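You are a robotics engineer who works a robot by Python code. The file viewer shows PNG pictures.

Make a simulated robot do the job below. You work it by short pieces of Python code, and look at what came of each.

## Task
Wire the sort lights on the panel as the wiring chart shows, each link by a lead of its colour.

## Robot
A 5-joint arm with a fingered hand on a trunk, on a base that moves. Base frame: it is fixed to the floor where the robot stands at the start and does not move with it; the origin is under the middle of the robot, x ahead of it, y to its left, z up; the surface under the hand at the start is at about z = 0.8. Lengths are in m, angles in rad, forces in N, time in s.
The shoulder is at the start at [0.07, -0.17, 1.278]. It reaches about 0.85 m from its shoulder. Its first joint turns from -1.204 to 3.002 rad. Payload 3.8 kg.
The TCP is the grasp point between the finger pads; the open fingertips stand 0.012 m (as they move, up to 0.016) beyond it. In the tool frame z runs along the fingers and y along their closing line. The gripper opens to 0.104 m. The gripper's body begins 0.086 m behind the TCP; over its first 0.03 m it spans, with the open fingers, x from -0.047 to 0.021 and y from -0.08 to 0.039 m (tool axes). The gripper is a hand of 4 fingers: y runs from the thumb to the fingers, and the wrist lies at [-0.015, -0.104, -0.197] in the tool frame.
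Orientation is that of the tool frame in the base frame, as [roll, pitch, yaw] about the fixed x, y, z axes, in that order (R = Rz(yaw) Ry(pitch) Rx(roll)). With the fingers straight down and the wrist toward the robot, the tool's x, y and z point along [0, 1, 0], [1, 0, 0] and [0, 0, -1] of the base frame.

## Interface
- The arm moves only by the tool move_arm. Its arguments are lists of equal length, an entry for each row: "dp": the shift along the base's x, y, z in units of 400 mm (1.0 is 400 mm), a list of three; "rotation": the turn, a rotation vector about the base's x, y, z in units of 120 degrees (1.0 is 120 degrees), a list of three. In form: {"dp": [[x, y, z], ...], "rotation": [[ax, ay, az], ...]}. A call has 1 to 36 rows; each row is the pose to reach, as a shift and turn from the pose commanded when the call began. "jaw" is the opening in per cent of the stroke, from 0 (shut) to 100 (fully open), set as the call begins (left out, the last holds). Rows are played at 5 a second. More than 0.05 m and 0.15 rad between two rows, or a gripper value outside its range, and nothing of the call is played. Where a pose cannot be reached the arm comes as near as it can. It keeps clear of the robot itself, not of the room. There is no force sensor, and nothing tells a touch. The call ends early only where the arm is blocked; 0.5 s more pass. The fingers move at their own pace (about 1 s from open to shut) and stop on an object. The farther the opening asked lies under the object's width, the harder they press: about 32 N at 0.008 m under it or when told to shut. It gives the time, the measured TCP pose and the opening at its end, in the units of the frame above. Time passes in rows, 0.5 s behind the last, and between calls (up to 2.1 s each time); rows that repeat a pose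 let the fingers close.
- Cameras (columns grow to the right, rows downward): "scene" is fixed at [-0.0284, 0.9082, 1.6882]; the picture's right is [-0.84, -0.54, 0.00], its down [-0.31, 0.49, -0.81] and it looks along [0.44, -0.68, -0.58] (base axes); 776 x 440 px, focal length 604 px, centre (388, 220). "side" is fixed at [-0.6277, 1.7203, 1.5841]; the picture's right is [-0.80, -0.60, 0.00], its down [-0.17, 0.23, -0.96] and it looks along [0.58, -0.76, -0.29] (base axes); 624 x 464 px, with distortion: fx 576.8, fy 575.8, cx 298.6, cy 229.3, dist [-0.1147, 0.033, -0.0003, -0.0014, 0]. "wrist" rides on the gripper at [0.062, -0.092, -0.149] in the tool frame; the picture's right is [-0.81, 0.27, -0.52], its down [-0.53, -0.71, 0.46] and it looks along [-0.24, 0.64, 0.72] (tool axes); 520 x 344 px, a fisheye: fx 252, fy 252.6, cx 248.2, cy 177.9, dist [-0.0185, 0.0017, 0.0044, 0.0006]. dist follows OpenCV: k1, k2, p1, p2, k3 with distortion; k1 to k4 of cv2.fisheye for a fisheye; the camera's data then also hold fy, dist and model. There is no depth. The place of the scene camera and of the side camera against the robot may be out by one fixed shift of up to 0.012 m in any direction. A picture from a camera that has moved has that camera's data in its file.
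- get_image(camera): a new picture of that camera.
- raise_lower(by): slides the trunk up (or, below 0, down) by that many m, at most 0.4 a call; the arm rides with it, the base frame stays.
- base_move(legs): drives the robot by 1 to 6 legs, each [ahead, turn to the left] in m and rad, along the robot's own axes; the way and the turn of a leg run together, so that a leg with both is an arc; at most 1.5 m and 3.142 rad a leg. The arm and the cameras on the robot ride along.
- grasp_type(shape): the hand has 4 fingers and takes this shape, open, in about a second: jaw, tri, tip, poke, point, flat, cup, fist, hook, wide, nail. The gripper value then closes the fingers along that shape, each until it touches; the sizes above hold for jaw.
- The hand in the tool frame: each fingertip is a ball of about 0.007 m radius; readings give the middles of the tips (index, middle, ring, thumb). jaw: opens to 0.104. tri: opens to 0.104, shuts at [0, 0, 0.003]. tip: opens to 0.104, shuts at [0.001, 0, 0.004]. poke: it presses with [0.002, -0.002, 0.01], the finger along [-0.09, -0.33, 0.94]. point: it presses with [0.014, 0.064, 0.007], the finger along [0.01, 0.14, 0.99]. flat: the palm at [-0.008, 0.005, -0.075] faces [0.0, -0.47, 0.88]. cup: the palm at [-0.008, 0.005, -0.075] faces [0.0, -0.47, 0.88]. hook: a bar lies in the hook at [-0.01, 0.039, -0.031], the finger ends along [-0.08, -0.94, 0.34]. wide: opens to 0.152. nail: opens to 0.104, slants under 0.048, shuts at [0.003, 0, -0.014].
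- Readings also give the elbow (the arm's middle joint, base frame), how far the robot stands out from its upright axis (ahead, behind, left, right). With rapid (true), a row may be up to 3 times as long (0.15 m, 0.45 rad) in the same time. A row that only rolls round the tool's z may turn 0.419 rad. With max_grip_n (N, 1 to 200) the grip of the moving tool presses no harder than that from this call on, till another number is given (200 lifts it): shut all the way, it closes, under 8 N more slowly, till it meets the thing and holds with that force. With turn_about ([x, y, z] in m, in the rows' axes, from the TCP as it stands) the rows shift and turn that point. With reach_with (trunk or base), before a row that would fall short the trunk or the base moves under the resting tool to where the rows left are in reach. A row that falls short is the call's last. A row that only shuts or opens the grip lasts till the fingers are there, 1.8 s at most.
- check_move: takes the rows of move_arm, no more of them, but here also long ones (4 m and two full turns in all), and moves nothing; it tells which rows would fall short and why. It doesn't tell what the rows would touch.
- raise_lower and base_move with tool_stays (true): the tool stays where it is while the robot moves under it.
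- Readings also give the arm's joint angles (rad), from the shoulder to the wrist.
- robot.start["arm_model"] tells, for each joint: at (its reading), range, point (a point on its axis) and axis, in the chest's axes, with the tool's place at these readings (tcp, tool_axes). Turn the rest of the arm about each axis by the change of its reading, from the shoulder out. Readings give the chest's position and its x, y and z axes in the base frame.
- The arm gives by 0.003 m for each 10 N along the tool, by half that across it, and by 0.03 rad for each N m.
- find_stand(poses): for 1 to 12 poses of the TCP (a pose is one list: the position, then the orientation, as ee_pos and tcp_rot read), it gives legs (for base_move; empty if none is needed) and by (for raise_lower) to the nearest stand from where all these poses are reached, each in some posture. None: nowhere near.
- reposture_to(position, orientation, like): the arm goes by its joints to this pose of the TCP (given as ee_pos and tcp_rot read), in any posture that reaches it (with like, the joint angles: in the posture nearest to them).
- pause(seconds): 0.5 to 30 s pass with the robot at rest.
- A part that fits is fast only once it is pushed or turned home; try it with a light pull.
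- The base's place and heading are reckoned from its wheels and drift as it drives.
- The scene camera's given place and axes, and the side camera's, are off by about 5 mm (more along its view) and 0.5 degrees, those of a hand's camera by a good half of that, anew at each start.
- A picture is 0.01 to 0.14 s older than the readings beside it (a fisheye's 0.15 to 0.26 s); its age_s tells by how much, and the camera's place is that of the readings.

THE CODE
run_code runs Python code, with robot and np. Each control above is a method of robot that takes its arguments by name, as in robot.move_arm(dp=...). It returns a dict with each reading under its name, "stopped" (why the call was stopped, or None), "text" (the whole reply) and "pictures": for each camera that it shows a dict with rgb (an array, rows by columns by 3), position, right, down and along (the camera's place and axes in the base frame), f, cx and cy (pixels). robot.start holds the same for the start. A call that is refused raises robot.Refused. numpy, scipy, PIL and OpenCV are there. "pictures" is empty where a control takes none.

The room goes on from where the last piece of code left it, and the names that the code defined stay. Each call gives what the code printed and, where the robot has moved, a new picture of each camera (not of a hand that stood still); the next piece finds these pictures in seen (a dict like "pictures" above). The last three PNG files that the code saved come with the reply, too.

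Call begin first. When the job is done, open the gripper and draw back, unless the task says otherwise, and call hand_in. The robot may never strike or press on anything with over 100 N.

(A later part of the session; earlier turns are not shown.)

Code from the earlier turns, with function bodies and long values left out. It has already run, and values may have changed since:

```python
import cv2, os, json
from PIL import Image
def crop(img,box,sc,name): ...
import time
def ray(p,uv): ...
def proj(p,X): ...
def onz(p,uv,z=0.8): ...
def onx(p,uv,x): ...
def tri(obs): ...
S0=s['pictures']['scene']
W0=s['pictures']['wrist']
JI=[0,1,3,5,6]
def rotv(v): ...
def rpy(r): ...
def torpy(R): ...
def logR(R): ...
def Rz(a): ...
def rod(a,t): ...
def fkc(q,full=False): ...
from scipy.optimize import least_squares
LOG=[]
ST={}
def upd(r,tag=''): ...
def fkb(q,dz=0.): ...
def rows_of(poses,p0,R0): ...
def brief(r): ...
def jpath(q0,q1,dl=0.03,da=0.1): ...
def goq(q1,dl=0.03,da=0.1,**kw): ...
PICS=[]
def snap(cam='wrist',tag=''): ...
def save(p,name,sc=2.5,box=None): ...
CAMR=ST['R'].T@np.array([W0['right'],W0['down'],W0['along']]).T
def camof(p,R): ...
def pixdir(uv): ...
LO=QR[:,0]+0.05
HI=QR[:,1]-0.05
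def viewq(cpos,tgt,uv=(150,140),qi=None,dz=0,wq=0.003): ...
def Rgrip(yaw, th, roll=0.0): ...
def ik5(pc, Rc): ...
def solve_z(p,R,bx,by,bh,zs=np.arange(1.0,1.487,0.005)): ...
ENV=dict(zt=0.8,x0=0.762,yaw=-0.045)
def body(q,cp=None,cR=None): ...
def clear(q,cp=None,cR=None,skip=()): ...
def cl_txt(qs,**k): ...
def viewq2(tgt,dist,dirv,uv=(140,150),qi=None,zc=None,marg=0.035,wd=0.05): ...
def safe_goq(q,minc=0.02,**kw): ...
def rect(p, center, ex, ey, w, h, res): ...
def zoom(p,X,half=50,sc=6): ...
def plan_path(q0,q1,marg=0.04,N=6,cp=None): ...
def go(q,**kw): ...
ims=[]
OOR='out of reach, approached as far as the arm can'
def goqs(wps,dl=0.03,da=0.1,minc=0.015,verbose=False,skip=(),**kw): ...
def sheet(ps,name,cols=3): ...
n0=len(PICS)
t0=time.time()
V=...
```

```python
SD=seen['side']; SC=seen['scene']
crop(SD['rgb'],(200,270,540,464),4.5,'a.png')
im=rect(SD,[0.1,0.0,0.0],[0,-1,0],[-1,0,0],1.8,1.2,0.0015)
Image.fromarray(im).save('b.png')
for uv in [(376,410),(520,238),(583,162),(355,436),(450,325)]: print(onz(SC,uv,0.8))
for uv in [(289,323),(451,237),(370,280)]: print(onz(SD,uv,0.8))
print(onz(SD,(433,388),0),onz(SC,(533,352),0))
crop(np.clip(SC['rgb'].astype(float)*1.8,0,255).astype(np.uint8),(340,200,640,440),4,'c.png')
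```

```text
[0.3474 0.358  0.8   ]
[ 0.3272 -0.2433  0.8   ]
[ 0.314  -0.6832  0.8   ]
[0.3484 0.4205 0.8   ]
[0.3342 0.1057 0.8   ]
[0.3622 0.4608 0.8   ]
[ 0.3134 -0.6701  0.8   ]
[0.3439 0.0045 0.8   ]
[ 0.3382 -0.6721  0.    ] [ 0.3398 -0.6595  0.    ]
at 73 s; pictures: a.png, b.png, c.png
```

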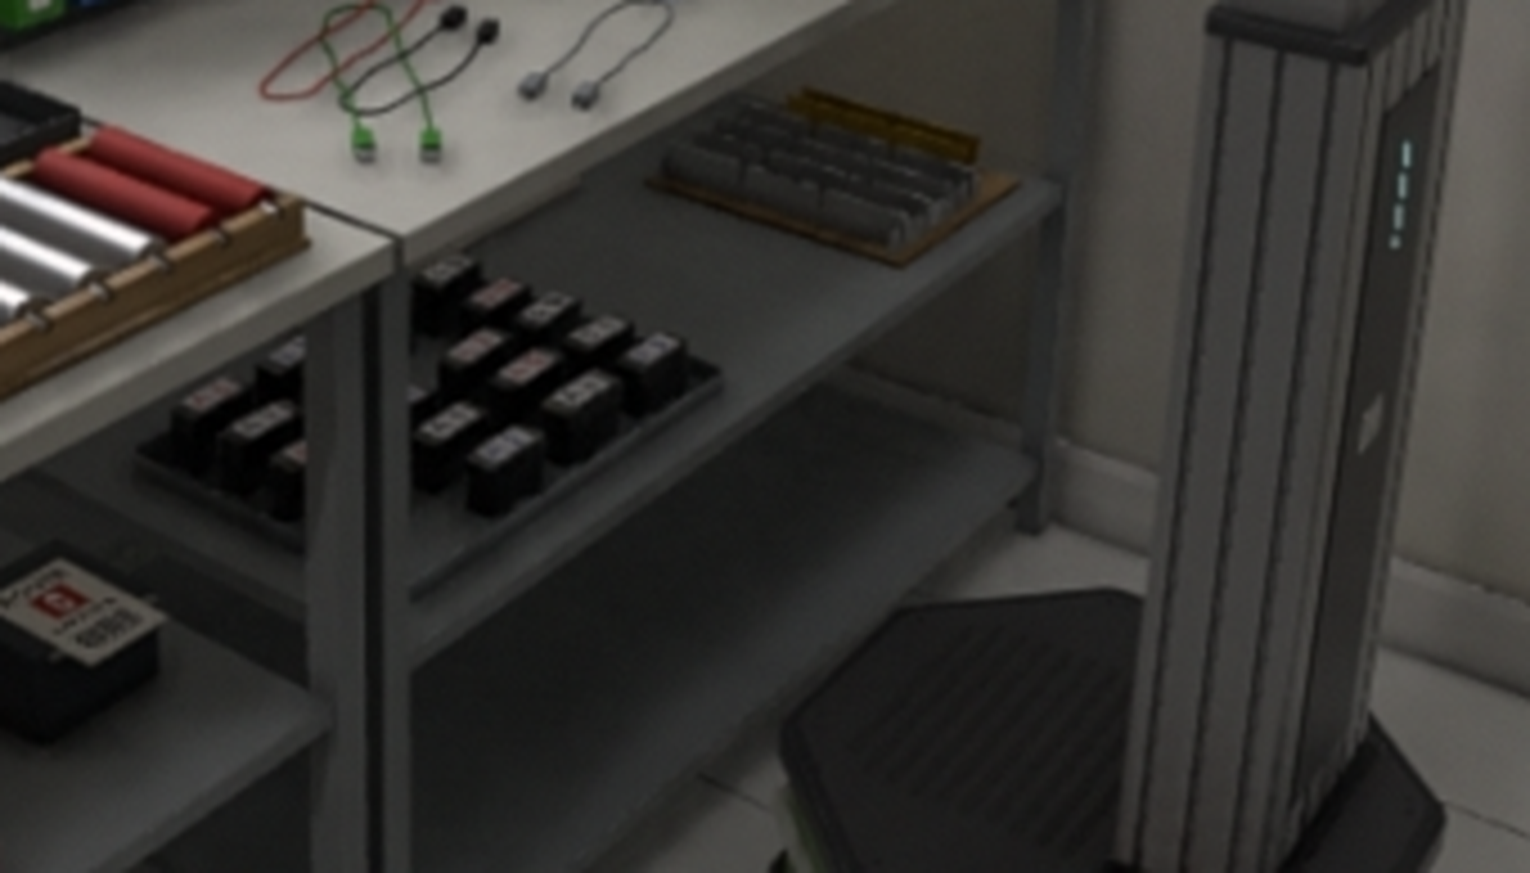

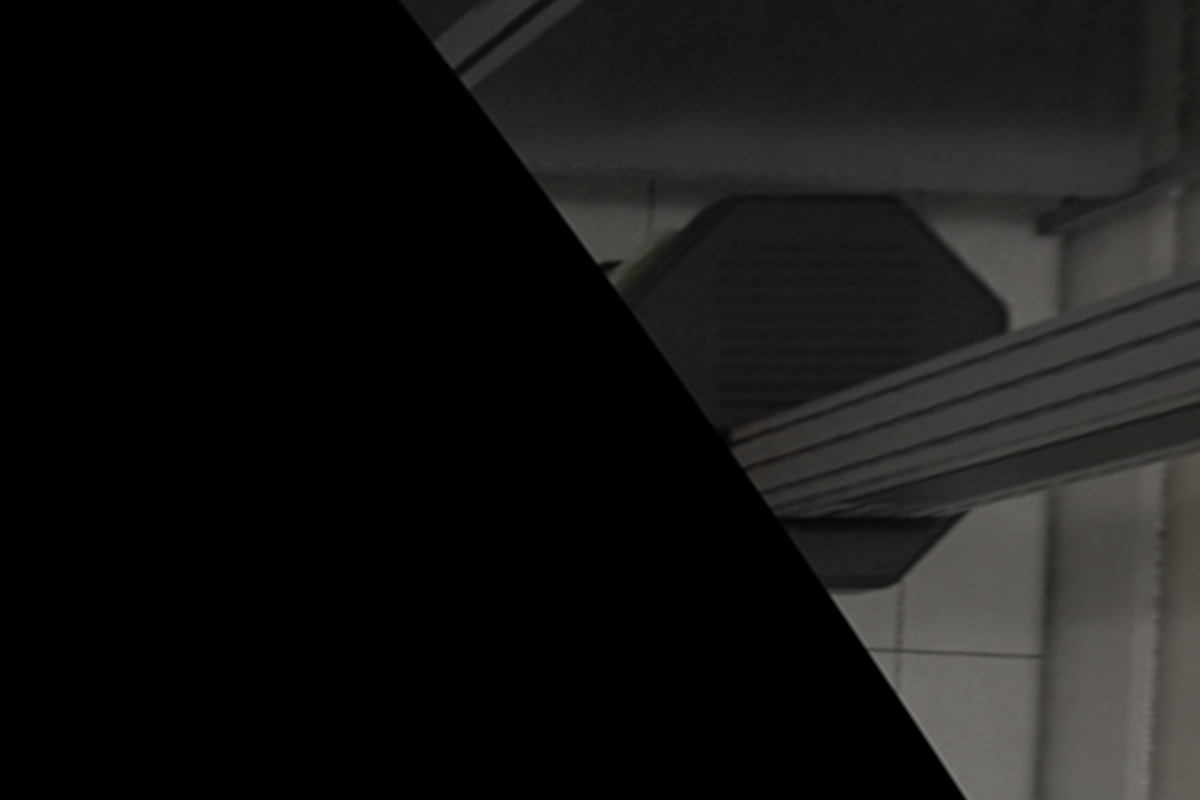

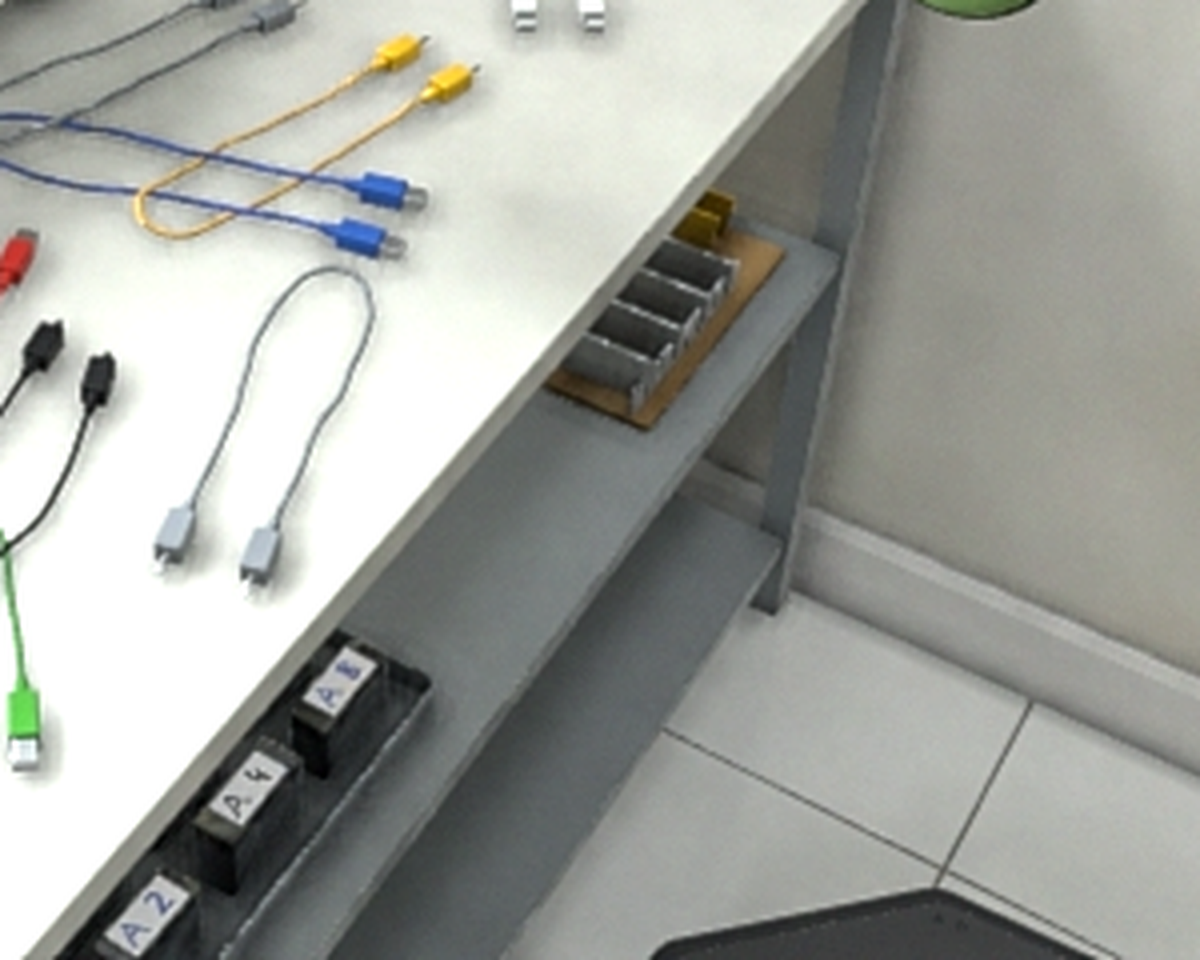

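```python
SEG=0
for p in PICS: p['seg']=0
def snap(cam='wrist',tag=''):
    r=robot.get_image(camera=cam); p=dict(r['pictures'][cam]); p['tag']=tag;p['cam']=cam;p['st']=ST['r'];p['seg']=SEG; PICS.append(p); return p
def wrap(a): return (a+np.pi)%(2*np.pi)-np.pi
def bpose():
    return np.array([ST['cp'][0],ST['cp'][1],np.arctan2(ST['cR'][1,0],ST['cR'][0,0])])
def bmove(legs,**kw):
    global SEG
    r=upd(robot.base_move(legs=[[float(a),float(b)] for a,b in legs],**kw),'base'); SEG+=1
    print('base',bpose(),r['robot x, y, heading'],'stop',r['stopped'],'t',r['time_s'])
    if r['stopped']: print(r['text']); raise Exception('base stopped')
    return r
QHOME=np.array([0.15,0.0,2.1,-1.6,0.3])
print(fkb(QHOME)[0]); go(QHOME)
r=bmove([[0,1.54],[0.42,0],[0,-1.54]]); print(r['text'])
```

```text
[ 0.4994 -0.1441  1.029 ]
base [0.0117 0.4247 0.0446] [0.012, 0.4217, 0.047] stop None t 84.4
time_s: 84.4
ee_pos: [0.5169, 0.3045, 1.0284]
tcp_rot: [-3.116, -0.184, 1.373]
grip_width: 0.0385
shape: tip
fingertips: [[0.0002, 0.0247, 0.0039], [-0.0089, -0.004, -0.0472], [-0.0241, -0.0074, -0.0549], [-0.0002, -0.0266, 0.0028]]
joint angles: [0.152, -0.005, 0.0, 2.098, 0.0, -1.607, 0.302]
elbow: [0.1669, 0.2654, 1.0648]
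trunk travel left (down, up): [-0.85, 0.09]
robot x, y, heading: [0.012, 0.4217, 0.047]
stands out: [0.549, 0.272, 0.309, 0.309]
chest position: [0.0117, 0.4247, 1.3983]
chest axes: [[0.999, 0.0446, 0.0002], [-0.0446, 0.999, 0.0003], [-0.0002, -0.0003, 1.0]]
at 84 s; pictures: scene, wrist, side
```

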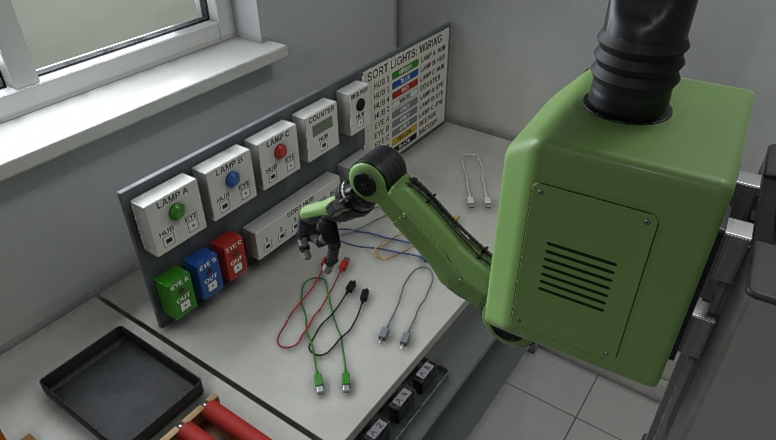

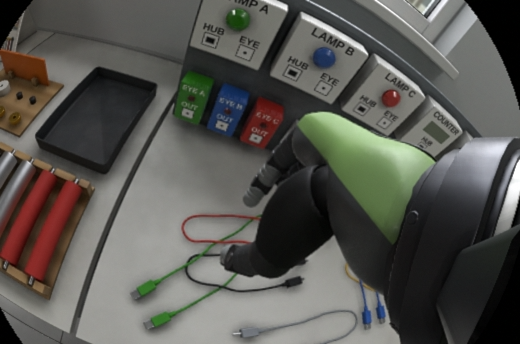

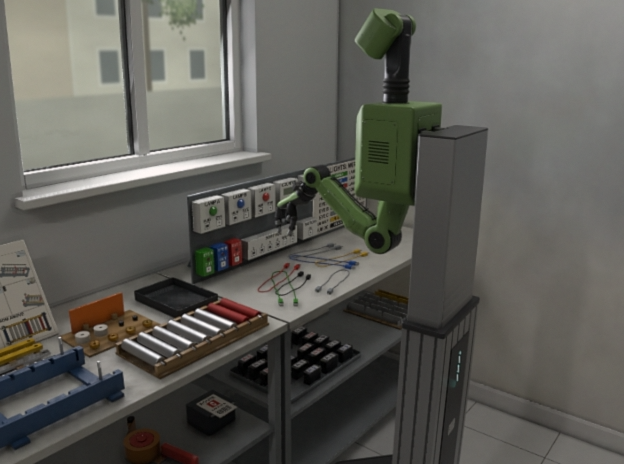

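```python
p=snap(tag='cal1')
print('eyeA',tri([(S0,(186,305)),(p,(189,113))]))
print('lampA hub',tri([(S0,(169,240)),(p,(211,41))]))
print('lampB eye',tri([(S0,(246,193)),(p,(325,88))]))
print('green',tri([(S0,(318,381)),(p,(147,288))]))
print(onz(p,(147,288),0.81),onz(S0,(318,381),0.81))
def Pw(Y,Z,X=0.):  # rough face-plane point
    return np.array([ENV['x0'],0,0])+Rz(ENV['yaw'])@np.array([X,Y,Z])
save(rect(p,Pw(0.2,0.97),Rz(ENV['yaw'])@[0,-1,0],[0,0,-1],0.6,0.35,0.0005),'a.png',1)
save(rect(S0,Pw(0.2,0.97),Rz(ENV['yaw'])@[0,-1,0],[0,0,-1],0.6,0.35,0.0005),'b.png',1)
```

```text
eyeA (array([0.7734, 0.3921, 0.8685]), [array([-1.8, -3. ]), array([-1.6,  3.4])])
lampA hub (array([0.7705, 0.3908, 1.0249]), [array([-0.2, -1.4]), array([-1.2,  1.2])])
lampB eye (array([0.741 , 0.2196, 1.0399]), [array([ 0.1, -0.2]), array([-0.3,  0.1])])
green (array([0.4762, 0.3696, 0.8058]), [array([-4.4, -0.3]), array([2. , 5.1])])
[0.4824 0.3739 0.81  ] [0.4667 0.3684 0.81  ]
at 84 s; pictures: a.png, b.png
```

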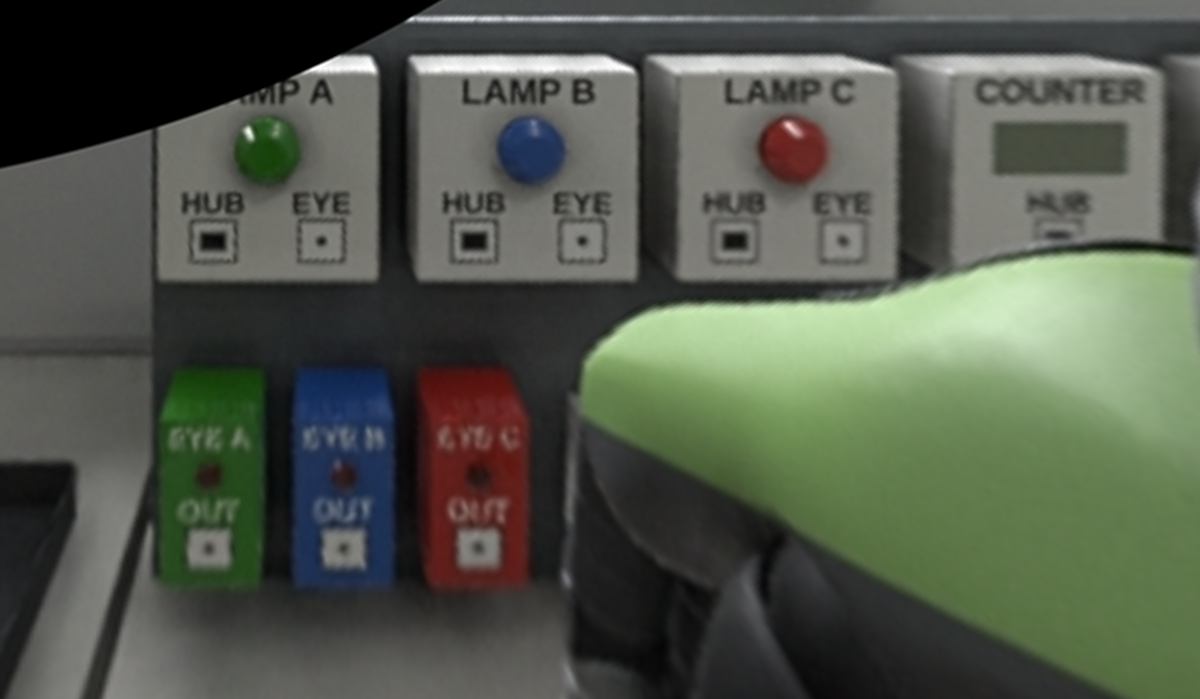

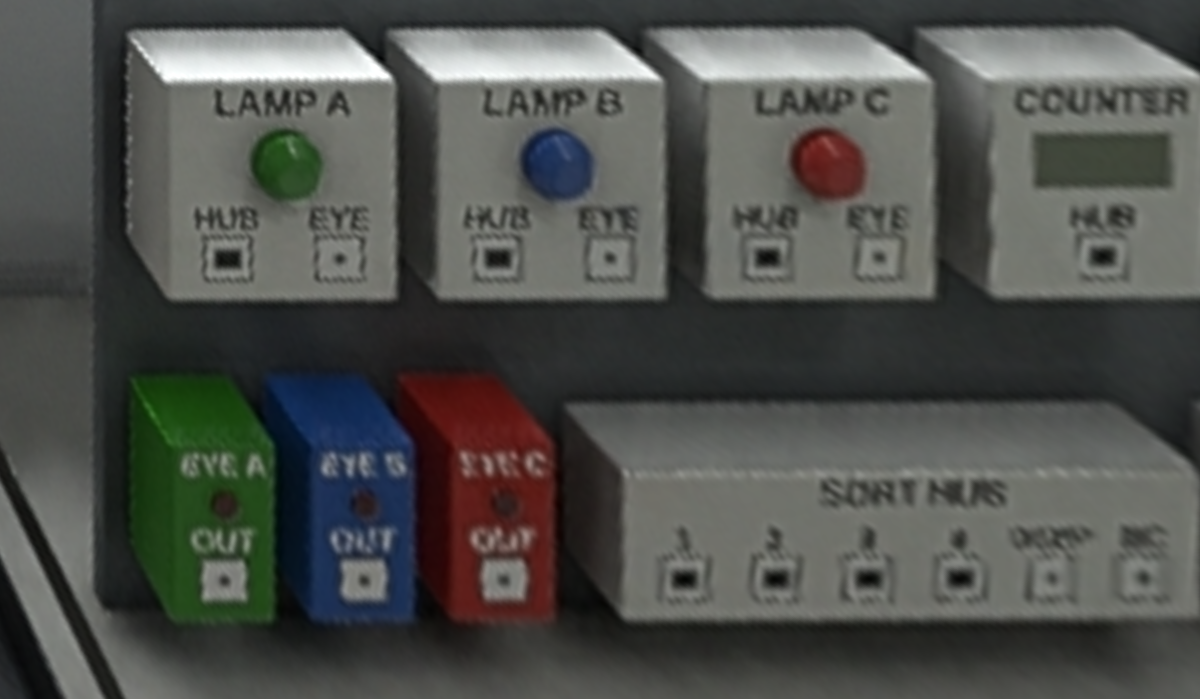

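```python
n0=len(PICS)
V=[(Pw(0.33,0.95),0.27,[1,0.2,-0.2],[0.4,-0.1,1.2,0.3,-1.]),
(Pw(0.36,1.05),0.16,[1,0,0.1],[0.8,-0.1,0.3,1.3,-1.6]),
(Pw(0.33,0.88),0.2,[1,0,-0.2],[0.6,-0.1,0.5,0.9,-1.5]),
(Pw(0.24,1.05),0.16,[1,0,0.1],[0.8,0.1,0.3,1.3,-1.6]),
(Pw(0.12,1.05),0.16,[1,0,0.1],[0.8,0.3,0.3,1.3,-1.3]),
(Pw(0.13,0.88),0.2,[1,0,-0.2],[0.6,0.3,0.5,0.9,-1.2]),
(Pw(0.15,0.95),0.27,[1,0.,-0.2],[0.4,0.3,1.2,0.3,-1.]),
(Pw(0.1,0.88),0.2,[1,0,-1.2],[0.8,0.3,0.4,-0.5,0.7]),
(Pw(0.13,1.02),0.16,[1,0,-0.6],[0.7,0.3,0.7,-0.7,1.7]),
(Pw(0.3,1.02),0.16,[1,0,-0.6],[0.7,0.0,0.7,-0.7,1.7]),
(Pw(0.32,0.88),0.2,[1,0,-1.0],[0.8,0.0,0.4,-0.5,0.7]),
(Pw(0.25,0.95),0.27,[1,0.3,-0.6],[0.4,0.1,1.5,-1.0,0.3]),
([0.65,0.085,0.805],0.13,[0.5,0,-1],[0.4,0.3,1.1,-0.4,-0.5]),
([0.55,0.13,0.805],0.12,[0.3,0,-1],[0.3,0.3,1.1,-0.4,-1]),
([0.42,0.2,0.805],0.12,[0.3,0,-1],[0.2,0.1,1.1,-0.4,-1.2])]
for t,d,dv,qi in V:
    q=viewq2(np.array(t),d,dv,uv=(160,140),qi=qi,marg=0.052)
    go(q); robot.pause(seconds=0.5); p=snap(tag='cal1')
sheet(PICS[n0:],'a.png')
```

```text
q [ 0.22  0.08  1.45 -0.22 -0.63] tcp [0.692 0.238 1.011] cam [0.514 0.292 1.001] d 0.270 pix [159. 137.] [(0.177, 'cam'), (0.054, 'tip'), (0.898, 'upper')]
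q [ 0.57 -0.13  0.61  1.19 -1.52] tcp [0.71  0.324 1.138] cam [0.631 0.351 0.972] d 0.167 pix [118. 121.] [(0.138, 'fore'), (0.051, 'tip'), (0.945, 'upper')]
q [ 0.49 -0.13  0.5   0.91 -1.88] tcp [0.703 0.332 1.   ] cam [0.559 0.324 0.882] d 0.217 pix [118. 109.] [(0.051, 'cam'), (0.05, 'tip'), (0.945, 'upper')]
q [ 0.47  0.03  0.82  1.04 -1.63] tcp [0.704 0.233 1.146] cam [0.622 0.234 0.979] d 0.167 pix [120. 114.] [(0.144, 'fore'), (0.051, 'tip'), (0.915, 'upper')]
q [ 0.5   0.25  0.7   1.13 -1.47] tcp [0.698 0.119 1.146] cam [0.617 0.109 0.979] d 0.167 pix [120. 115.] [(0.142, 'fore'), (0.051, 'tip'), (0.796, 'fore')]
q [ 0.42  0.2   0.6   0.88 -1.48] tcp [0.694 0.125 1.   ] cam [0.55  0.128 0.882] d 0.218 pix [116. 111.] [(0.051, 'cam'), (0.05, 'tip'), (0.815, 'tip')]
q [ 0.17  0.31  1.5  -0.19 -1.1 ] tcp [0.681 0.119 1.051] cam [0.504 0.149 1.003] d 0.270 pix [160. 140.] [(0.176, 'cam'), (0.061, 'tip'), (0.81, 'tip')]
q [ 0.67  0.34  0.61 -0.69  0.75] tcp [0.683 0.048 0.873] cam [0.64  0.138 1.03 ] d 0.200 pix [151. 141.] [(0.062, 'tip'), (0.052, 'palm2'), (0.702, 'palm2')]
q [ 0.47  0.29  1.16 -0.99  1.53] tcp [0.698 0.124 0.947] cam [0.643 0.163 1.121] d 0.164 pix [136. 135.] [(0.131, 'tip'), (0.051, 'tip'), (0.763, 'palm2')]
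q [ 0.49 -0.01  1.19 -1.02  1.69] tcp [0.707 0.324 0.95 ] cam [0.65  0.299 1.125] d 0.164 pix [141. 129.] [(0.126, 'tip'), (0.051, 'tip'), (0.924, 'upper')]
q [ 0.62  0.06  0.78 -0.89  0.95] tcp [0.689 0.279 0.868] cam [0.654 0.313 1.048] d 0.208 pix [161. 141.] [(0.051, 'tip'), (0.052, 'palm2'), (0.91, 'upper')]
q [ 0.32  0.25  1.52 -0.73 -0.14] tcp [0.685 0.154 1.012] cam [0.534 0.242 1.076] d 0.270 pix [153. 133.] [(0.192, 'tip'), (0.052, 'tip'), (0.84, 'upper')]
q [ 0.51  0.34  0.56  0.02 -0.69] tcp [0.682 0.007 0.864] cam [0.523 0.098 0.895] d 0.156 pix [141. 125.] [(0.051, 'tip'), (0.049, 'tip'), (0.705, 'tip')]
q [ 0.24  0.23  1.09 -0.3  -1.3 ] tcp [0.644 0.099 0.867] cam [0.466 0.14  0.899] d 0.127 pix [122. 114.] [(0.051, 'tip'), (0.097, 'tip'), (0.791, 'tip')]
q [-0.18  0.14  1.61 -0.38 -1.41] tcp [0.518 0.183 0.868] cam [0.335 0.199 0.9  ] d 0.127 pix [121. 115.] [(0.051, 'tip'), (0.23, 'tip'), (0.87, 'upper')]
at 130 s; pictures: scene, wrist, side, a.png
```

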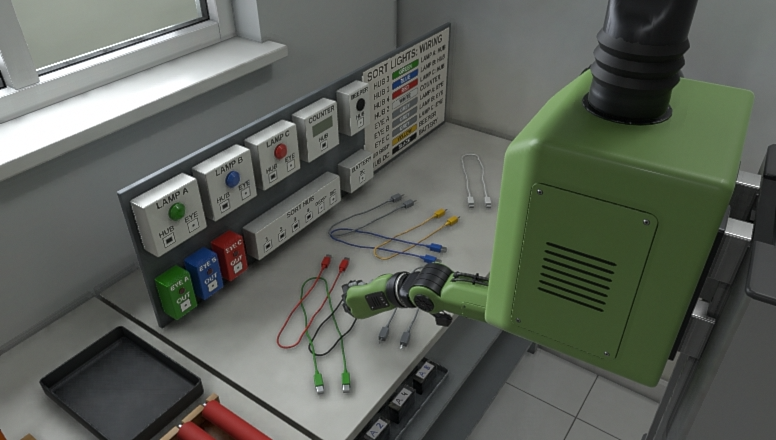

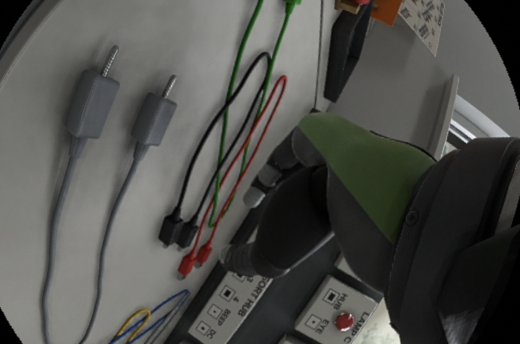

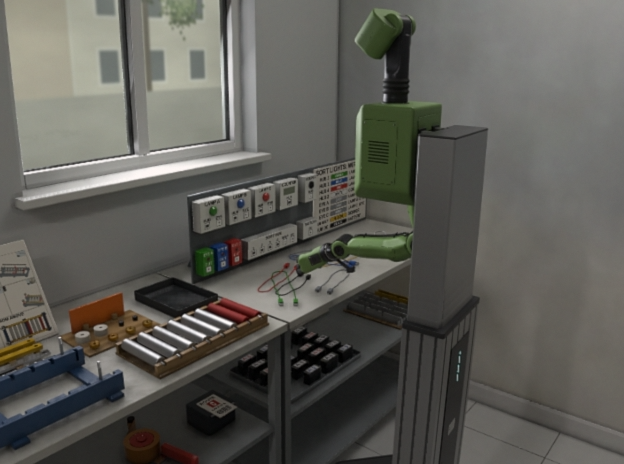

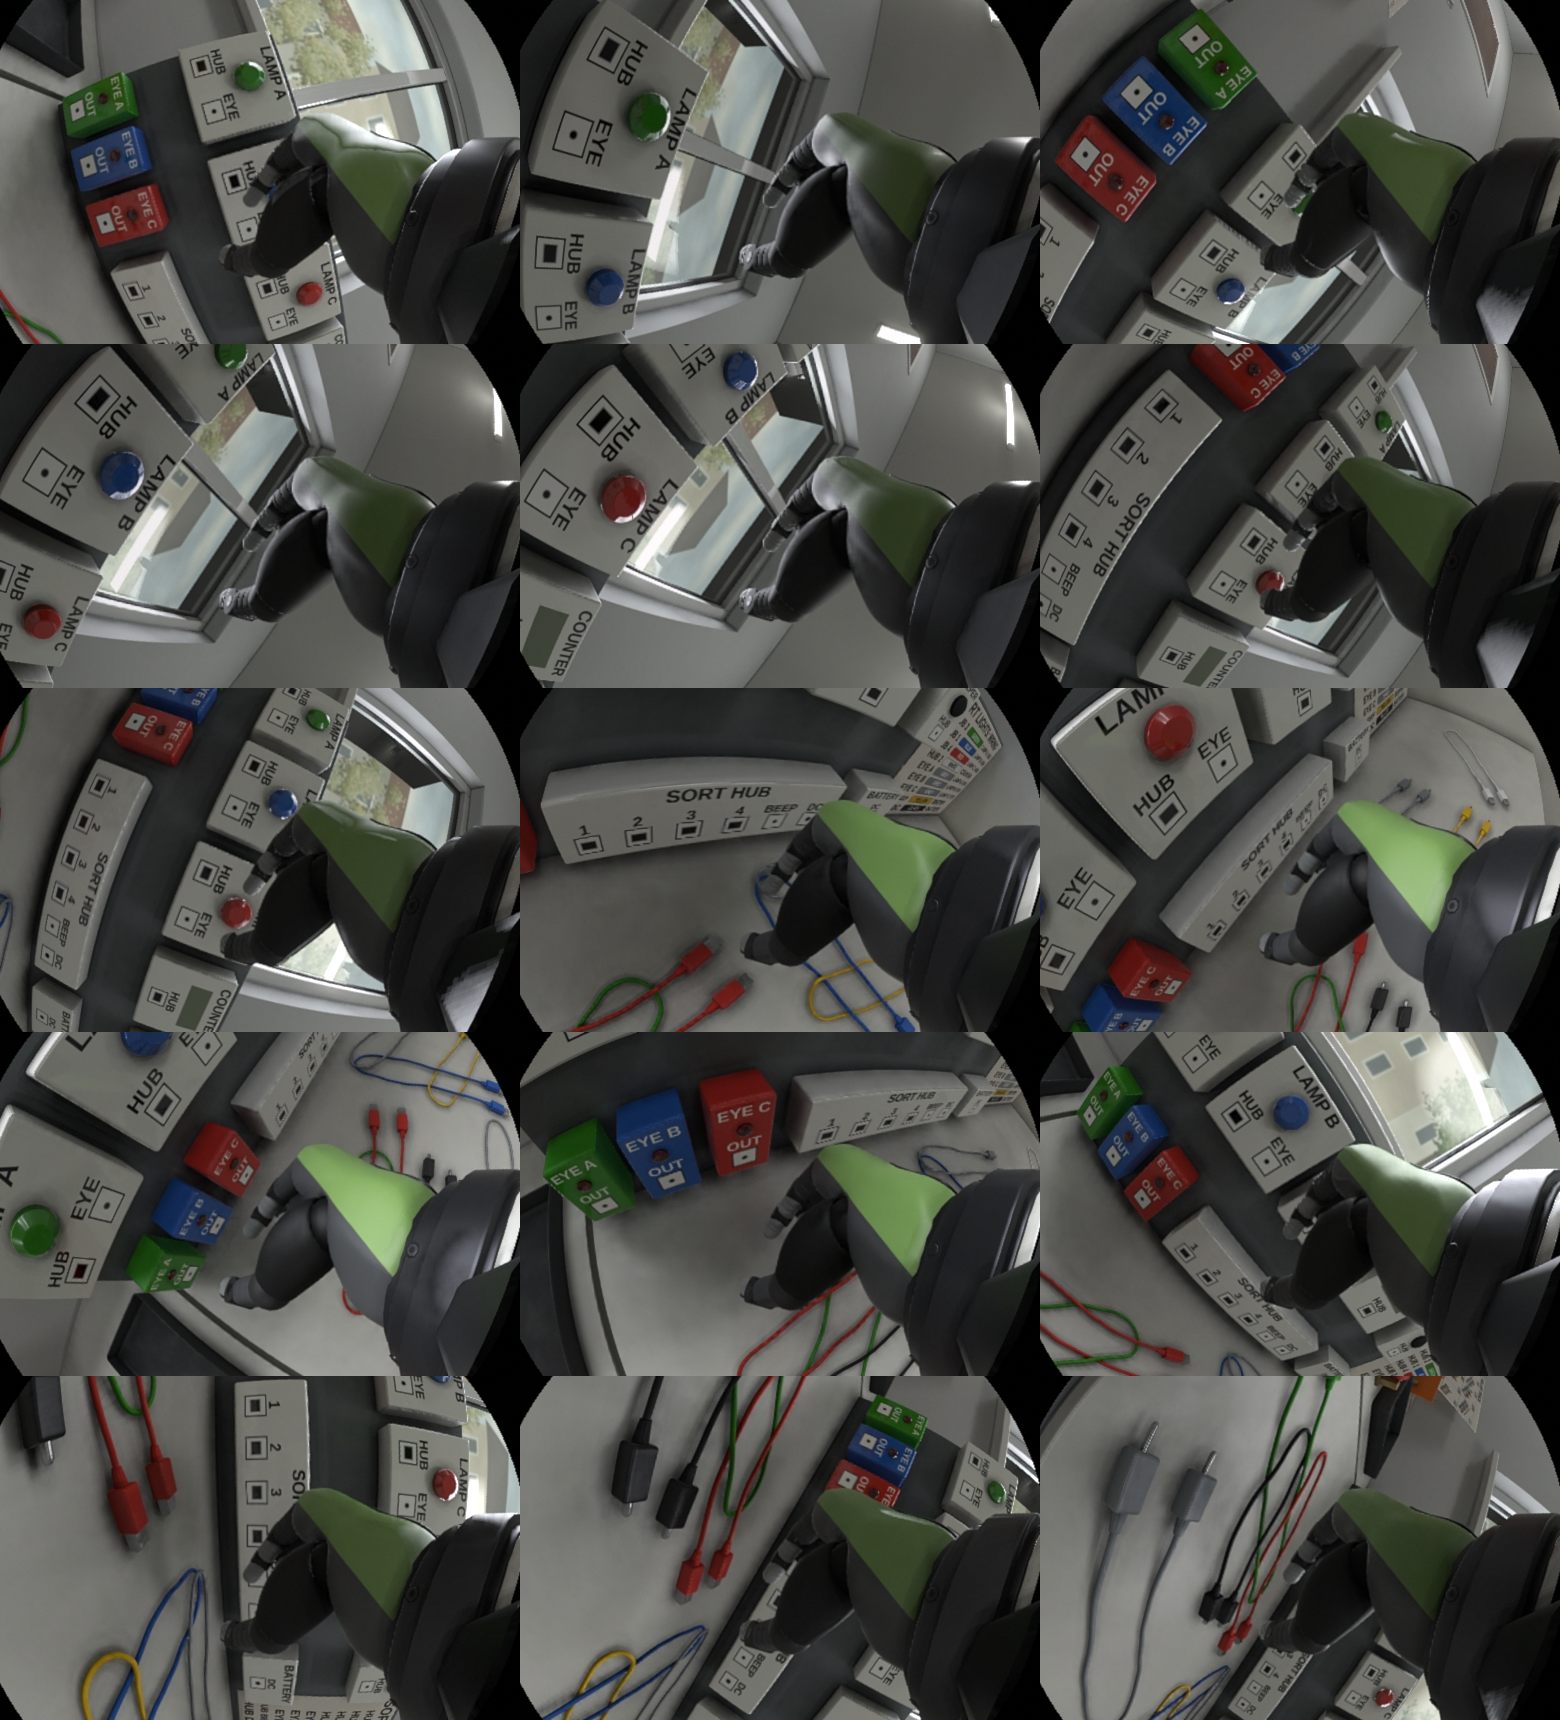

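```python
SOCK={'LA_H':(0.386,1.016,'r'),'LA_E':(0.330,1.016,'j'),'LB_H':(0.2515,1.016,'r'),'LB_E':(0.195,1.016,'j'),'LC_H':(0.1165,1.016,'r'),'LC_E':(0.06,1.016,'j'),'CNT':(-0.0515,1.016,'r'),'BPR':(-0.187,1.016,'j'),
'EA':(0.388,0.856,'e'),'EB':(0.318,0.856,'e'),'EC':(0.248,0.856,'e'),'H1':(0.158,0.856,'r'),'H2':(0.112,0.856,'r'),'H3':(0.066,0.856,'r'),'H4':(0.020,0.856,'r'),'HB':(-0.026,0.856,'j'),'HD':(-0.072,0.856,'d'),'BAT':(-0.186,0.856,'d')}
RES=0.0003
def synth(kind,w=0.03,h=0.025):
    f=4;xs=(np.arange(int(round(w/RES))*f)+0.5)*RES/f-round(w/RES)*RES/2; ys=(np.arange(int(round(h/RES))*f)+0.5)*RES/f-round(h/RES)*RES/2
    X,Y=np.meshgrid(xs,ys); im=np.ones_like(X)
    if kind=='e': im[(abs(X)>0.0108)|(abs(Y)>0.0098)]=0.25
    else: im[(abs(X)<0.012)&(abs(Y)<0.011)&((abs(X)>0.011)|(abs(Y)>0.010))]=0.15
    if kind=='r': im[(abs(X)<0.0065)&(abs(Y)<0.0046)]=0.1
    else: im[np.hypot(X,Y)<(0.0033 if kind=='d' else 0.0023)]=0.1
    return cv2.resize(im.astype(np.float32),None,fx=1/f,fy=1/f,interpolation=cv2.INTER_AREA)
HM=np.zeros((344,520),np.uint8)
yy,xx=np.mgrid[:344,:520]
HM[np.hypot(xx-248,yy-178)<268]=1
cv2.fillPoly(HM,[np.array([(300,110),(330,108),(420,145),(440,140),(520,130),(520,344),(388,344),(382,295),(350,270),(328,235),(300,255),(270,280),(250,278),(252,230),(265,195),(280,165),(290,130)])],0)
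HM[:2]=0;HM[-2:]=0;HM[:,:2]=0;HM[:,-2:]=0
def mkcam(c,Rc,p=None):
    d={k:W0[k] for k in('f','fy','cx','cy','dist','model')}
    d.update(position=c,right=Rc[:,0],down=Rc[:,1],along=Rc[:,2])
    if p is not None: d['rgb']=p['rgb']
    return d
def gray(p):
    if 'g' not in p: p['g']=p['rgb'].astype(np.float32).mean(2)
    return p['g']
def patch(g,cam,X,nw,nh,res=RES):
    xs=(np.arange(nw)-(nw-1)/2)*res; ys=(np.arange(nh)-(nh-1)/2)*res
    P=np.zeros((nh,nw,3))+X; P[...,1]-=xs[None,:]; P[...,2]-=ys[:,None]
    uv=proj(cam,P.reshape(-1,3)).reshape(nh,nw,2).astype(np.float32)
    return cv2.remap(g,uv[...,0],uv[...,1],cv2.INTER_CUBIC),cv2.remap(HM,uv[...,0],uv[...,1],cv2.INTER_NEAREST)
def jac2(cam,X):
    u=proj(cam,np.array([X,X+[0,-1e-3,0],X+[0,0,-1e-3]])); return u[0],np.array([u[1]-u[0],u[2]-u[0]]).T/1e-3
def ablur(T,J,sig=0.65):
    Ji=np.linalg.inv(J)/RES; C=sig**2*Ji@Ji.T+0.05*np.eye(2)
    r=int(min(30,np.ceil(3*np.sqrt(C.max())))); y,x=np.mgrid[-r:r+1,-r:r+1]; Ci=np.linalg.inv(C)
    k=np.exp(-0.5*(Ci[0,0]*x*x+2*Ci[0,1]*x*y+Ci[1,1]*y*y)); k/=k.sum()
    return cv2.filter2D(T,-1,k.astype(np.float32),borderType=cv2.BORDER_REPLICATE)
def match(g,cam,X,T,srch,maxmm=2.6):
    if (X-cam['position'])@cam['along']<0.02 or cam['position'][0]>-0.01: return None
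    u,J=jac2(cam,X)
    if not(3<u[0]<516 and 3<u[1]<340) or not HM[int(u[1]),int(u[0])]: return None
    sv=np.linalg.svd(J)[1]
    if 1000/sv[1]>maxmm: return None
    m=int(srch/RES); I,M=patch(g,cam,X,T.shape[1]+2*m,T.shape[0]+2*m)
    Tb=ablur(T,J)
    C=cv2.matchTemplate(I,Tb,cv2.TM_CCOEFF_NORMED)
    j,i=np.unravel_index(C.argmax(),C.shape)
    if i in(0,2*m) or j in(0,2*m): return None
    if M[j:j+T.shape[0],i:i+T.shape[1]].min()==0: return None
    c=C[j-1:j+2,i-1:i+2].astype(float)
    gx=(c[1,2]-c[1,0])/2;gy=(c[2,1]-c[0,1])/2
    H=np.array([[c[1,2]-2*c[1,1]+c[1,0],(c[2,2]-c[2,0]-c[0,2]+c[0,0])/4],[0,c[2,1]-2*c[1,1]+c[0,1]]]);H[1,0]=H[0,1]
    d=-np.linalg.solve(H-1e-9*np.eye(2),[gx,gy]); d=np.clip(d,-1,1)
    off=np.array([0,-(i+d[0]-m)*RES,-(j+d[1]-m)*RES])
    return proj(cam,X+off)[0],float(C[j,i]),off
def toolpose(st):
    q=np.array(st['joint angles'])[JI]; p,R=fkc(q); cR=np.array(st['chest axes']).T; h=np.arctan2(cR[1,0],cR[0,0])
    p1=np.array(st['chest position'])+Rz(h)@p; R1=Rz(h)@R
    R2=rpy(st['tcp_rot'])
    return 0.5*(p1+st['ee_pos']),rotv(0.5*logR(R2@R1.T))@R1
# segment transform odom->panel: X=Rz(a)@x+[tx,ty,0]
a0=-ENV['yaw']; t0_=-(Rz(a0)@[ENV['x0'],0,0])
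SEGT={0:np.array([t0_[0],t0_[1],a0]),1:np.array([t0_[0],t0_[1]-0.007,a0])}
HE=dict(p=np.array([0.0626,-0.0915,-0.1486]),R=CAMR.copy())
def o2p(T,p,R=None):
    X=Rz(T[2])@p+[T[0],T[1],0]
    return X if R is None else (X,Rz(T[2])@R)
def camprior(p):
    tp,tR=o2p(SEGT[p['seg']],*toolpose(p['st'])); return mkcam(tp+tR@HE['p'],tR@HE['R'])
CAL=[p for p in PICS if p['cam']=='wrist']
LM={k:dict(X=np.array([0,v[0],v[1]+0.001]),T=synth(v[2])) for k,v in SOCK.items()}
OBS=[]
for i,p in enumerate(CAL):
    cam=camprior(p); o=[]
    for k,l in LM.items():
        m=match(gray(p),cam,l['X'],l['T'],0.016)
        if m and m[1]>0.7: OBS.append((i,k,m[0])); o.append('%s %.2f(%d,%d)'%(k,m[1],m[2][1]*1000,m[2][2]*1000))
    print(i,p['seg'],' '.join(o))
```

```text
0 0 
1 0 CNT 0.97(6,-4) BPR 0.96(1,-5) BAT 0.96(1,-4)
2 0 LC_E 0.95(0,-1) CNT 0.98(0,-2) H3 0.97(1,0) H4 0.96(1,0) HB 0.96(2,0) HD 0.95(2,0)
3 0 LC_H 0.97(2,-2) BPR 0.97(0,-4) H1 0.96(2,0) H2 0.97(3,-1)
4 0 LC_H 0.97(1,1) BPR 0.96(2,-1) H1 0.97(0,4) H2 0.98(0,4) H3 0.97(1,3) H4 0.97(2,3) HB 0.94(4,3) HD 0.95(5,3) BAT 0.96(3,2)
5 0 LC_H 0.97(1,-4) BPR 0.96(1,-6) H1 0.97(1,-1) H2 0.98(2,-2) H3 0.98(2,-2) H4 0.97(3,-2) HB 0.96(3,-2) HD 0.96(4,-2) BAT 0.97(1,-2)
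6 0 
7 0 CNT 0.85(3,-3)
8 0 LC_H 0.97(0,-5) LC_E 0.95(1,-5) CNT 0.97(3,-6) H4 0.97(2,-1) HB 0.93(3,-1) HD 0.93(4,-1) BAT 0.94(3,-1)
9 0 LC_E 0.96(4,-1) CNT 0.98(5,-1) H1 0.97(2,1) H2 0.98(3,1) H3 0.98(4,1) H4 0.97(4,1) HB 0.94(5,1) HD 0.95(6,1) BAT 0.97(3,1)
10 0 LC_E 0.97(3,0) CNT 0.98(5,0) H1 0.97(1,4) H2 0.97(2,4) H3 0.98(3,4) H4 0.97(4,4) HB 0.95(5,3) HD 0.94(6,3) BAT 0.96(4,3)
11 0 LC_E 0.96(0,3) CNT 0.97(3,3) H2 0.96(-2,10) H3 0.97(0,10) H4 0.97(1,10) HB 0.93(2,10) HD 0.93(5,10) BAT 0.82(3,10)
12 0 LB_E 0.93(-5,5) LC_H 0.96(-2,4) LC_E 0.91(0,4) CNT 0.95(4,4) H1 0.95(-4,13) H2 0.95(-1,12) H3 0.96(0,12) H4 0.95(2,12) HB 0.87(4,12) HD 0.90(7,12)
13 0 LC_H 0.89(-13,8) LC_E 0.71(-7,8) CNT 0.80(0,8)
14 0 H3 0.93(-8,14) H4 0.92(-4,14) HB 0.74(-1,15) HD 0.78(1,15)
15 0 HD 0.83(-5,15) BAT 0.77(-2,15)
16 0 BPR 0.93(0,2) HB 0.93(-2,10) HD 0.94(0,10) BAT 0.94(-1,9)
17 0 CNT 0.98(4,0) BPR 0.96(2,0) H3 0.97(3,3) H4 0.96(4,3) HB 0.95(4,3) HD 0.95(6,3) BAT 0.97(2,3)
18 0 LB_E 0.95(0,6) LC_H 0.98(1,5) LC_E 0.96(3,5) CNT 0.98(5,5) H3 0.96(3,10) H4 0.95(4,10) HB 0.90(5,10) HD 0.91(7,10)
19 1 LA_H 0.97(0,8) LA_E 0.95(1,8) LB_H 0.97(3,8) LB_E 0.94(6,9) LC_H 0.98(8,8)
20 1 LA_H 0.98(1,0) LA_E 0.95(3,0) LB_H 0.95(5,0) EA 0.98(1,5) EB 0.97(3,6) EC 0.97(6,6) H1 0.96(11,6) H2 0.95(14,6)
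21 1 LA_H 0.81(1,-3) LB_H 0.75(11,-4)
22 1 LA_H 0.96(0,-9) LA_E 0.90(1,-10) LB_H 0.94(5,-10) LB_E 0.85(9,-11) EA 0.96(-1,-1) EB 0.94(2,-1) EC 0.94(5,-1)
23 1 LB_H 0.80(0,-3)
24 1 LC_H 0.73(1,-4)
25 1 LA_H 0.97(-7,-8) LA_E 0.95(-6,-8) LB_H 0.96(-4,-9) LB_E 0.90(-1,-10) LC_H 0.93(2,-11) LC_E 0.81(7,-11) CNT 0.91(15,-12) H1 0.91(1,0) H2 0.90(3,0) H3 0.88(6,0) H4 0.88(10,0)
26 1 LA_E 0.97(-2,-3) LB_H 0.97(0,-3) LB_E 0.93(1,-4) LC_H 0.95(5,-4) LC_E 0.89(8,-4) CNT 0.94(15,-5) EC 0.97(0,2) H1 0.96(4,3) H2 0.95(6,3) H3 0.95(9,3) H4 0.95(11,3) HB 0.87(14,4)
27 1 
28 1 LC_H 0.71(4,12)
29 1 LA_H 0.84(-9,10) LB_H 0.74(2,11)
30 1 
31 1 LA_E 0.94(1,4) LB_H 0.96(4,3) LB_E 0.89(7,3) EA 0.98(0,11) EB 0.97(2,12) EC 0.96(5,12) H1 0.95(10,12) H2 0.94(13,13)
32 1 LC_H 0.97(2,-6) H1 0.95(1,0) H2 0.95(3,0) H3 0.93(5,0) H4 0.73(8,0)
33 1 LA_H 0.97(-1,-4) LA_E 0.97(-1,-5) EA 0.99(-1,-1) EB 0.99(0,-1) HB 0.92(10,-2) HD 0.94(12,-2)
34 1 LC_H 0.97(5,-6) LC_E 0.95(7,-6) H4 0.97(9,-2) HB 0.95(11,-2) HD 0.94(13,-3)
at 130 s; pictures: none, as the robot has not moved
```

```python
from scipy.sparse import lil_matrix
def ba(CAL,OBS,LM,freeX=1e-4,verbose=True,freef=1e-5,sp=0.001,sr=0.002,spx=0.15):
    keys=sorted({k for i,k,u in OBS}); ki={k:j for j,k in enumerate(keys)}; segs=sorted({p['seg'] for p in CAL}); si={s_:j for j,s_ in enumerate(segs)}
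    n=len(CAL); TP=[toolpose(p['st']) for p in CAL]
    oH=0;oS=6;oF=oS+3*len(segs);oC=oF+4;oL=oC+6*n; N=oL+3*len(keys)
    x0=np.zeros(N)
    for s_ in segs: x0[oS+3*si[s_]:oS+3*si[s_]+3]=SEGT[s_]
    for k in keys: x0[oL+3*ki[k]:oL+3*ki[k]+3]=LM[k]['X']
    by=[[(ki[k],u) for i,k,u in OBS if i==j] for j in range(n)]
    IDX=[np.array([a for a,b in b_],int) for b_ in by]; UV=[np.array([b for a,b in b_]).reshape(-1,2) for b_ in by]
    def cams(x):
        hp=HE['p']+x[0:3];hR=HE['R']@rotv(x[3:6]);out=[]
        for j,p in enumerate(CAL):
            T=x[oS+3*si[p['seg']]:][:3]; tp,tR=o2p(T,*TP[j]); d=x[oC+6*j:][:6]
            tp=tp+d[:3];tR=rotv(d[3:])@tR
            c=mkcam(tp+tR@hp,tR@hR); c['f']=c['f']*(1+x[oF]);c['fy']=c['fy']*(1+x[oF]+x[oF+1]);c['cx']+=250*x[oF+2];c['cy']+=250*x[oF+3]; out.append(c)
        return out
    gk=ki['H3']; Y3=LM['H3']['X'][1]
    def f(x):
        L=x[oL:].reshape(-1,3); cs=cams(x)
        r=[((proj(cs[j],L[IDX[j]])-UV[j])/spx).ravel() for j in range(n) if len(IDX[j])]
        r=np.concatenate(r); r=np.sign(r)*np.sqrt(8*np.log1p(r*r/8))
        return np.r_[r,(x[oC:oL].reshape(-1,6)/([sp]*3+[sr]*3)).ravel(),L[:,0]/freeX,(L[gk,1]-Y3)/1e-4,x[oF:oF+4]/freef,x[:3]/0.01,x[3:6]/0.03]
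    M=len(f(x0)); Sp=lil_matrix((M,N),dtype=int); r_=0
    for j in range(n):
        for a in IDX[j]:
            Sp[r_:r_+2,:oC]=1;Sp[r_:r_+2,oC+6*j:oC+6*j+6]=1;Sp[r_:r_+2,oL+3*a:oL+3*a+3]=1;r_+=2
    for j in range(6*n): Sp[r_,oC+j]=1;r_+=1
    for j in range(len(keys)): Sp[r_,oL+3*j]=1;r_+=1
    Sp[r_,oL+3*gk+1]=1;r_+=1
    for j in range(4): Sp[r_,oF+j]=1;r_+=1
    for j in range(6): Sp[r_,j]=1;r_+=1
    from scipy.optimize._numdiff import approx_derivative,group_columns
    Sp=Sp.tocsr(); grp=group_columns(Sp); x=x0.copy(); lam=1e-6
    for it in range(25):
        r=f(x); J=approx_derivative(f,x,method='2-point',abs_step=1e-7,sparsity=(Sp,grp)).toarray(); H=J.T@J
        while True:
            dx=-np.linalg.solve(H+lam*np.diag(np.diag(H)),J.T@r)
            if (f(x+dx)**2).sum()<=(r**2).sum() or lam>1e3: lam/=5;break
            lam*=10
        x=x+dx
        if abs(dx).max()<2e-6: break
    cs=cams(x);L=x[oL:].reshape(-1,3); sd=np.sqrt(np.diag(np.linalg.inv(H)))
    res=np.concatenate([(proj(cs[j],L[IDX[j]])-UV[j]) for j in range(n) if len(IDX[j])])
    if verbose:
        d=x[oC:oL].reshape(-1,6)
        print('it',it,'n',len(res),'med px',np.median(np.hypot(*res.T)),'dev',d.std(0)*1000,'he',x[:6]*1000,'sd',sd[:6]*1000,'intr',x[oF:oF+4])
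    return dict(hp=HE['p']+x[:3],hR=HE['R']@rotv(x[3:6]),seg={s_:x[oS+3*si[s_]:][:3] for s_ in segs},L={k:L[ki[k]] for k in keys},cams=cs,sd={k:sd[oL+3*ki[k]:][:3] for k in keys},dev=x[oC:oL].reshape(-1,6))
def adopt(B):
    HE['p']=B['hp'];HE['R']=B['hR'];SEGT.update(B['seg'])
    for k,v in B['L'].items(): LM[k]['X']=v
def rematch(CAL,cams,srch=0.005,thr=0.85):
    O=[]
    for i,p in enumerate(CAL):
        for k,l in LM.items():
            m=match(gray(p),cams[i],l['X'],l['T'],srch)
            if m and m[1]>thr: O.append((i,k,m[0]))
    return O
t0=time.time()
B=ba(CAL,OBS,LM,spx=0.5);adopt(B)
OBS=rematch(CAL,B['cams'],0.008); B=ba(CAL,OBS,LM);adopt(B)
OBS=rematch(CAL,B['cams']); B=ba(CAL,OBS,LM,freeX=0.005,freef=0.01)
print(B['seg'],B['hp'],time.time()-t0)
for k in SOCK: print(k,B['L'][k]*1000,B['sd'][k]*1000)
```

```text
it 10 n 177 med px 0.10811544414928236 dev [0.4651 0.6332 0.9367 0.7842 0.5755 0.6084] he [-3.6801 -1.125  -0.6854 -5.1244 -4.1358 -4.1632] sd [0.576  0.4509 0.4474 1.3758 1.2762 1.0844] intr [ 0. -0. -0. -0.]
it 24 n 200 med px 0.04782806179615836 dev [0.5969 0.6963 0.9279 1.2478 1.3434 1.0008] he [-0.2574 -0.1589 -0.0467  0.3983  0.1802  0.1338] sd [0.4211 0.3608 0.333  0.7837 0.6723 0.7771] intr [ 0. -0.  0.  0.]
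it 19 n 201 med px 0.04471677865776187 dev [0.5826 0.7005 0.9232 1.2617 1.3321 1.0052] he [ 0.0222 -0.1936 -0.1879 -1.4136  0.2262 -0.2127] sd [0.4468 0.3978 0.3871 1.4677 1.6559 0.8015] intr [ 0.0012 -0.0003  0.0003  0.0015]
{0: array([-0.766 , -0.0366,  0.0454]), 1: array([-0.7741, -0.0351,  0.034 ])} [ 0.0587 -0.093  -0.1495] 13.737112283706665
LA_H [   0.0326  385.0286 1017.3727] [2.1516 0.6295 0.3732]
LA_E [   0.1352  329.1092 1017.3944] [1.8481 0.5193 0.3424]
LB_H [   0.0183  250.2706 1017.4172] [1.4864 0.3837 0.3121]
LB_E [  -0.0231  194.3663 1017.3889] [1.2962 0.2985 0.2991]
LC_H [  -0.2367  115.6456 1017.4481] [1.1892 0.2013 0.2863]
LC_E [  -0.1048   59.7829 1017.4102] [1.2482 0.1861 0.2844]
CNT [  -0.0838  -51.9259 1017.4191] [1.6379 0.3003 0.2996]
BPR [   0.1202 -191.6097 1017.3985] [2.388  0.5317 0.3581]
EA [  0.2189 386.8811 857.7237] [2.1676 0.6556 0.5264]
EB [  0.1564 317.031  857.7824] [1.7932 0.5023 0.4974]
EC [  0.0918 247.2043 857.931 ] [1.4758 0.3733 0.4803]
H1 [ -0.1885 157.4609 858.0754] [1.2208 0.2228 0.4568]
H2 [ -0.1876 111.7272 858.0494] [1.1881 0.1554 0.4545]
H3 [ -0.1948  66.0003 858.0358] [1.2343 0.1    0.4576]
H4 [ -0.1446  19.8664 858.0171] [1.3505 0.1563 0.4602]
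HB [  0.0264 -25.8702 857.9657] [1.5212 0.2219 0.4671]
HD [  0.1011 -71.545  857.9265] [1.7293 0.2963 0.476 ]
BAT [   0.3396 -191.3668  857.7926] [2.3803 0.5089 0.5092]
at 130 s; pictures: none, as the robot has not moved
```

```python
B=ba(CAL,OBS,LM,freeX=1e-5,freef=1e-5,verbose=True);adopt(B)
YMAX,ZMAX=0.44,1.13; NW,NH=int(0.72/RES),int(0.31/RES)
Xc=np.array([0,YMAX-(NW-1)/2*RES,ZMAX-(NH-1)/2*RES])
acc=np.zeros((NH,NW));ws=np.zeros((NH,NW))
HM2=HM.copy(); cv2.fillPoly(HM2,[np.array([(300,110),(270,140),(235,195),(245,215),(215,240),(200,310),(230,318),(300,270)])],0)
gy,gx=np.mgrid[:NH:8,:NW:8]; G=np.stack([0*gx,YMAX-gx*RES,ZMAX-gy*RES],-1).reshape(-1,3)
cnt={i:sum(1 for o in OBS if o[0]==i) for i in range(len(CAL))}
for i,p in enumerate(CAL):
    if cnt[i]<3: continue
    cam=B['cams'][i]; HMs=HM; HM=HM2; I,M=patch(gray(p),cam,Xc,NW,NH); HM=HMs
    v=G-cam['position']; d=np.linalg.norm(v,axis=1); mm=d/252/(v[:,0]/d)*1000
    w=cv2.resize((mm**-6).reshape(gx.shape).astype(np.float32),(NW,NH))*cv2.erode(M,np.ones((15,15),np.uint8))
    w=w*cv2.GaussianBlur(cv2.erode(M,np.ones((41,41),np.uint8)).astype(np.float32),(0,0),8)
    ref=np.percentile(I[(w>0.1*w.max())],80)
    acc+=w*I/ref;ws+=w
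TEX=(acc/np.maximum(ws,1e-12)).astype(np.float32)
im=np.clip(TEX*180,0,255).astype(np.uint8)
Image.fromarray(cv2.resize(im,None,fx=0.6,fy=0.6,interpolation=cv2.INTER_AREA)).save('a.png')
print(HE,SEGT)
```

```text
it 23 n 201 med px 0.049780122444896296 dev [0.5968 0.6952 0.9294 1.2626 1.366  1.0732] he [ 0.0209  0.0324 -0.0181 -0.1078 -0.026  -0.1005] sd [0.4187 0.3588 0.3319 0.7714 0.6507 0.7695] intr [ 0. -0. -0.  0.]
{'p': array([ 0.0587, -0.0928, -0.1494]), 'R': array([[-0.8094, -0.5347, -0.2426],
       [ 0.2801, -0.7148,  0.6407],
       [-0.516 ,  0.4507,  0.7285]])} {0: array([-0.7661, -0.0355,  0.0438]), 1: array([-0.7741, -0.0351,  0.0341])}
at 130 s; pictures: a.png
```

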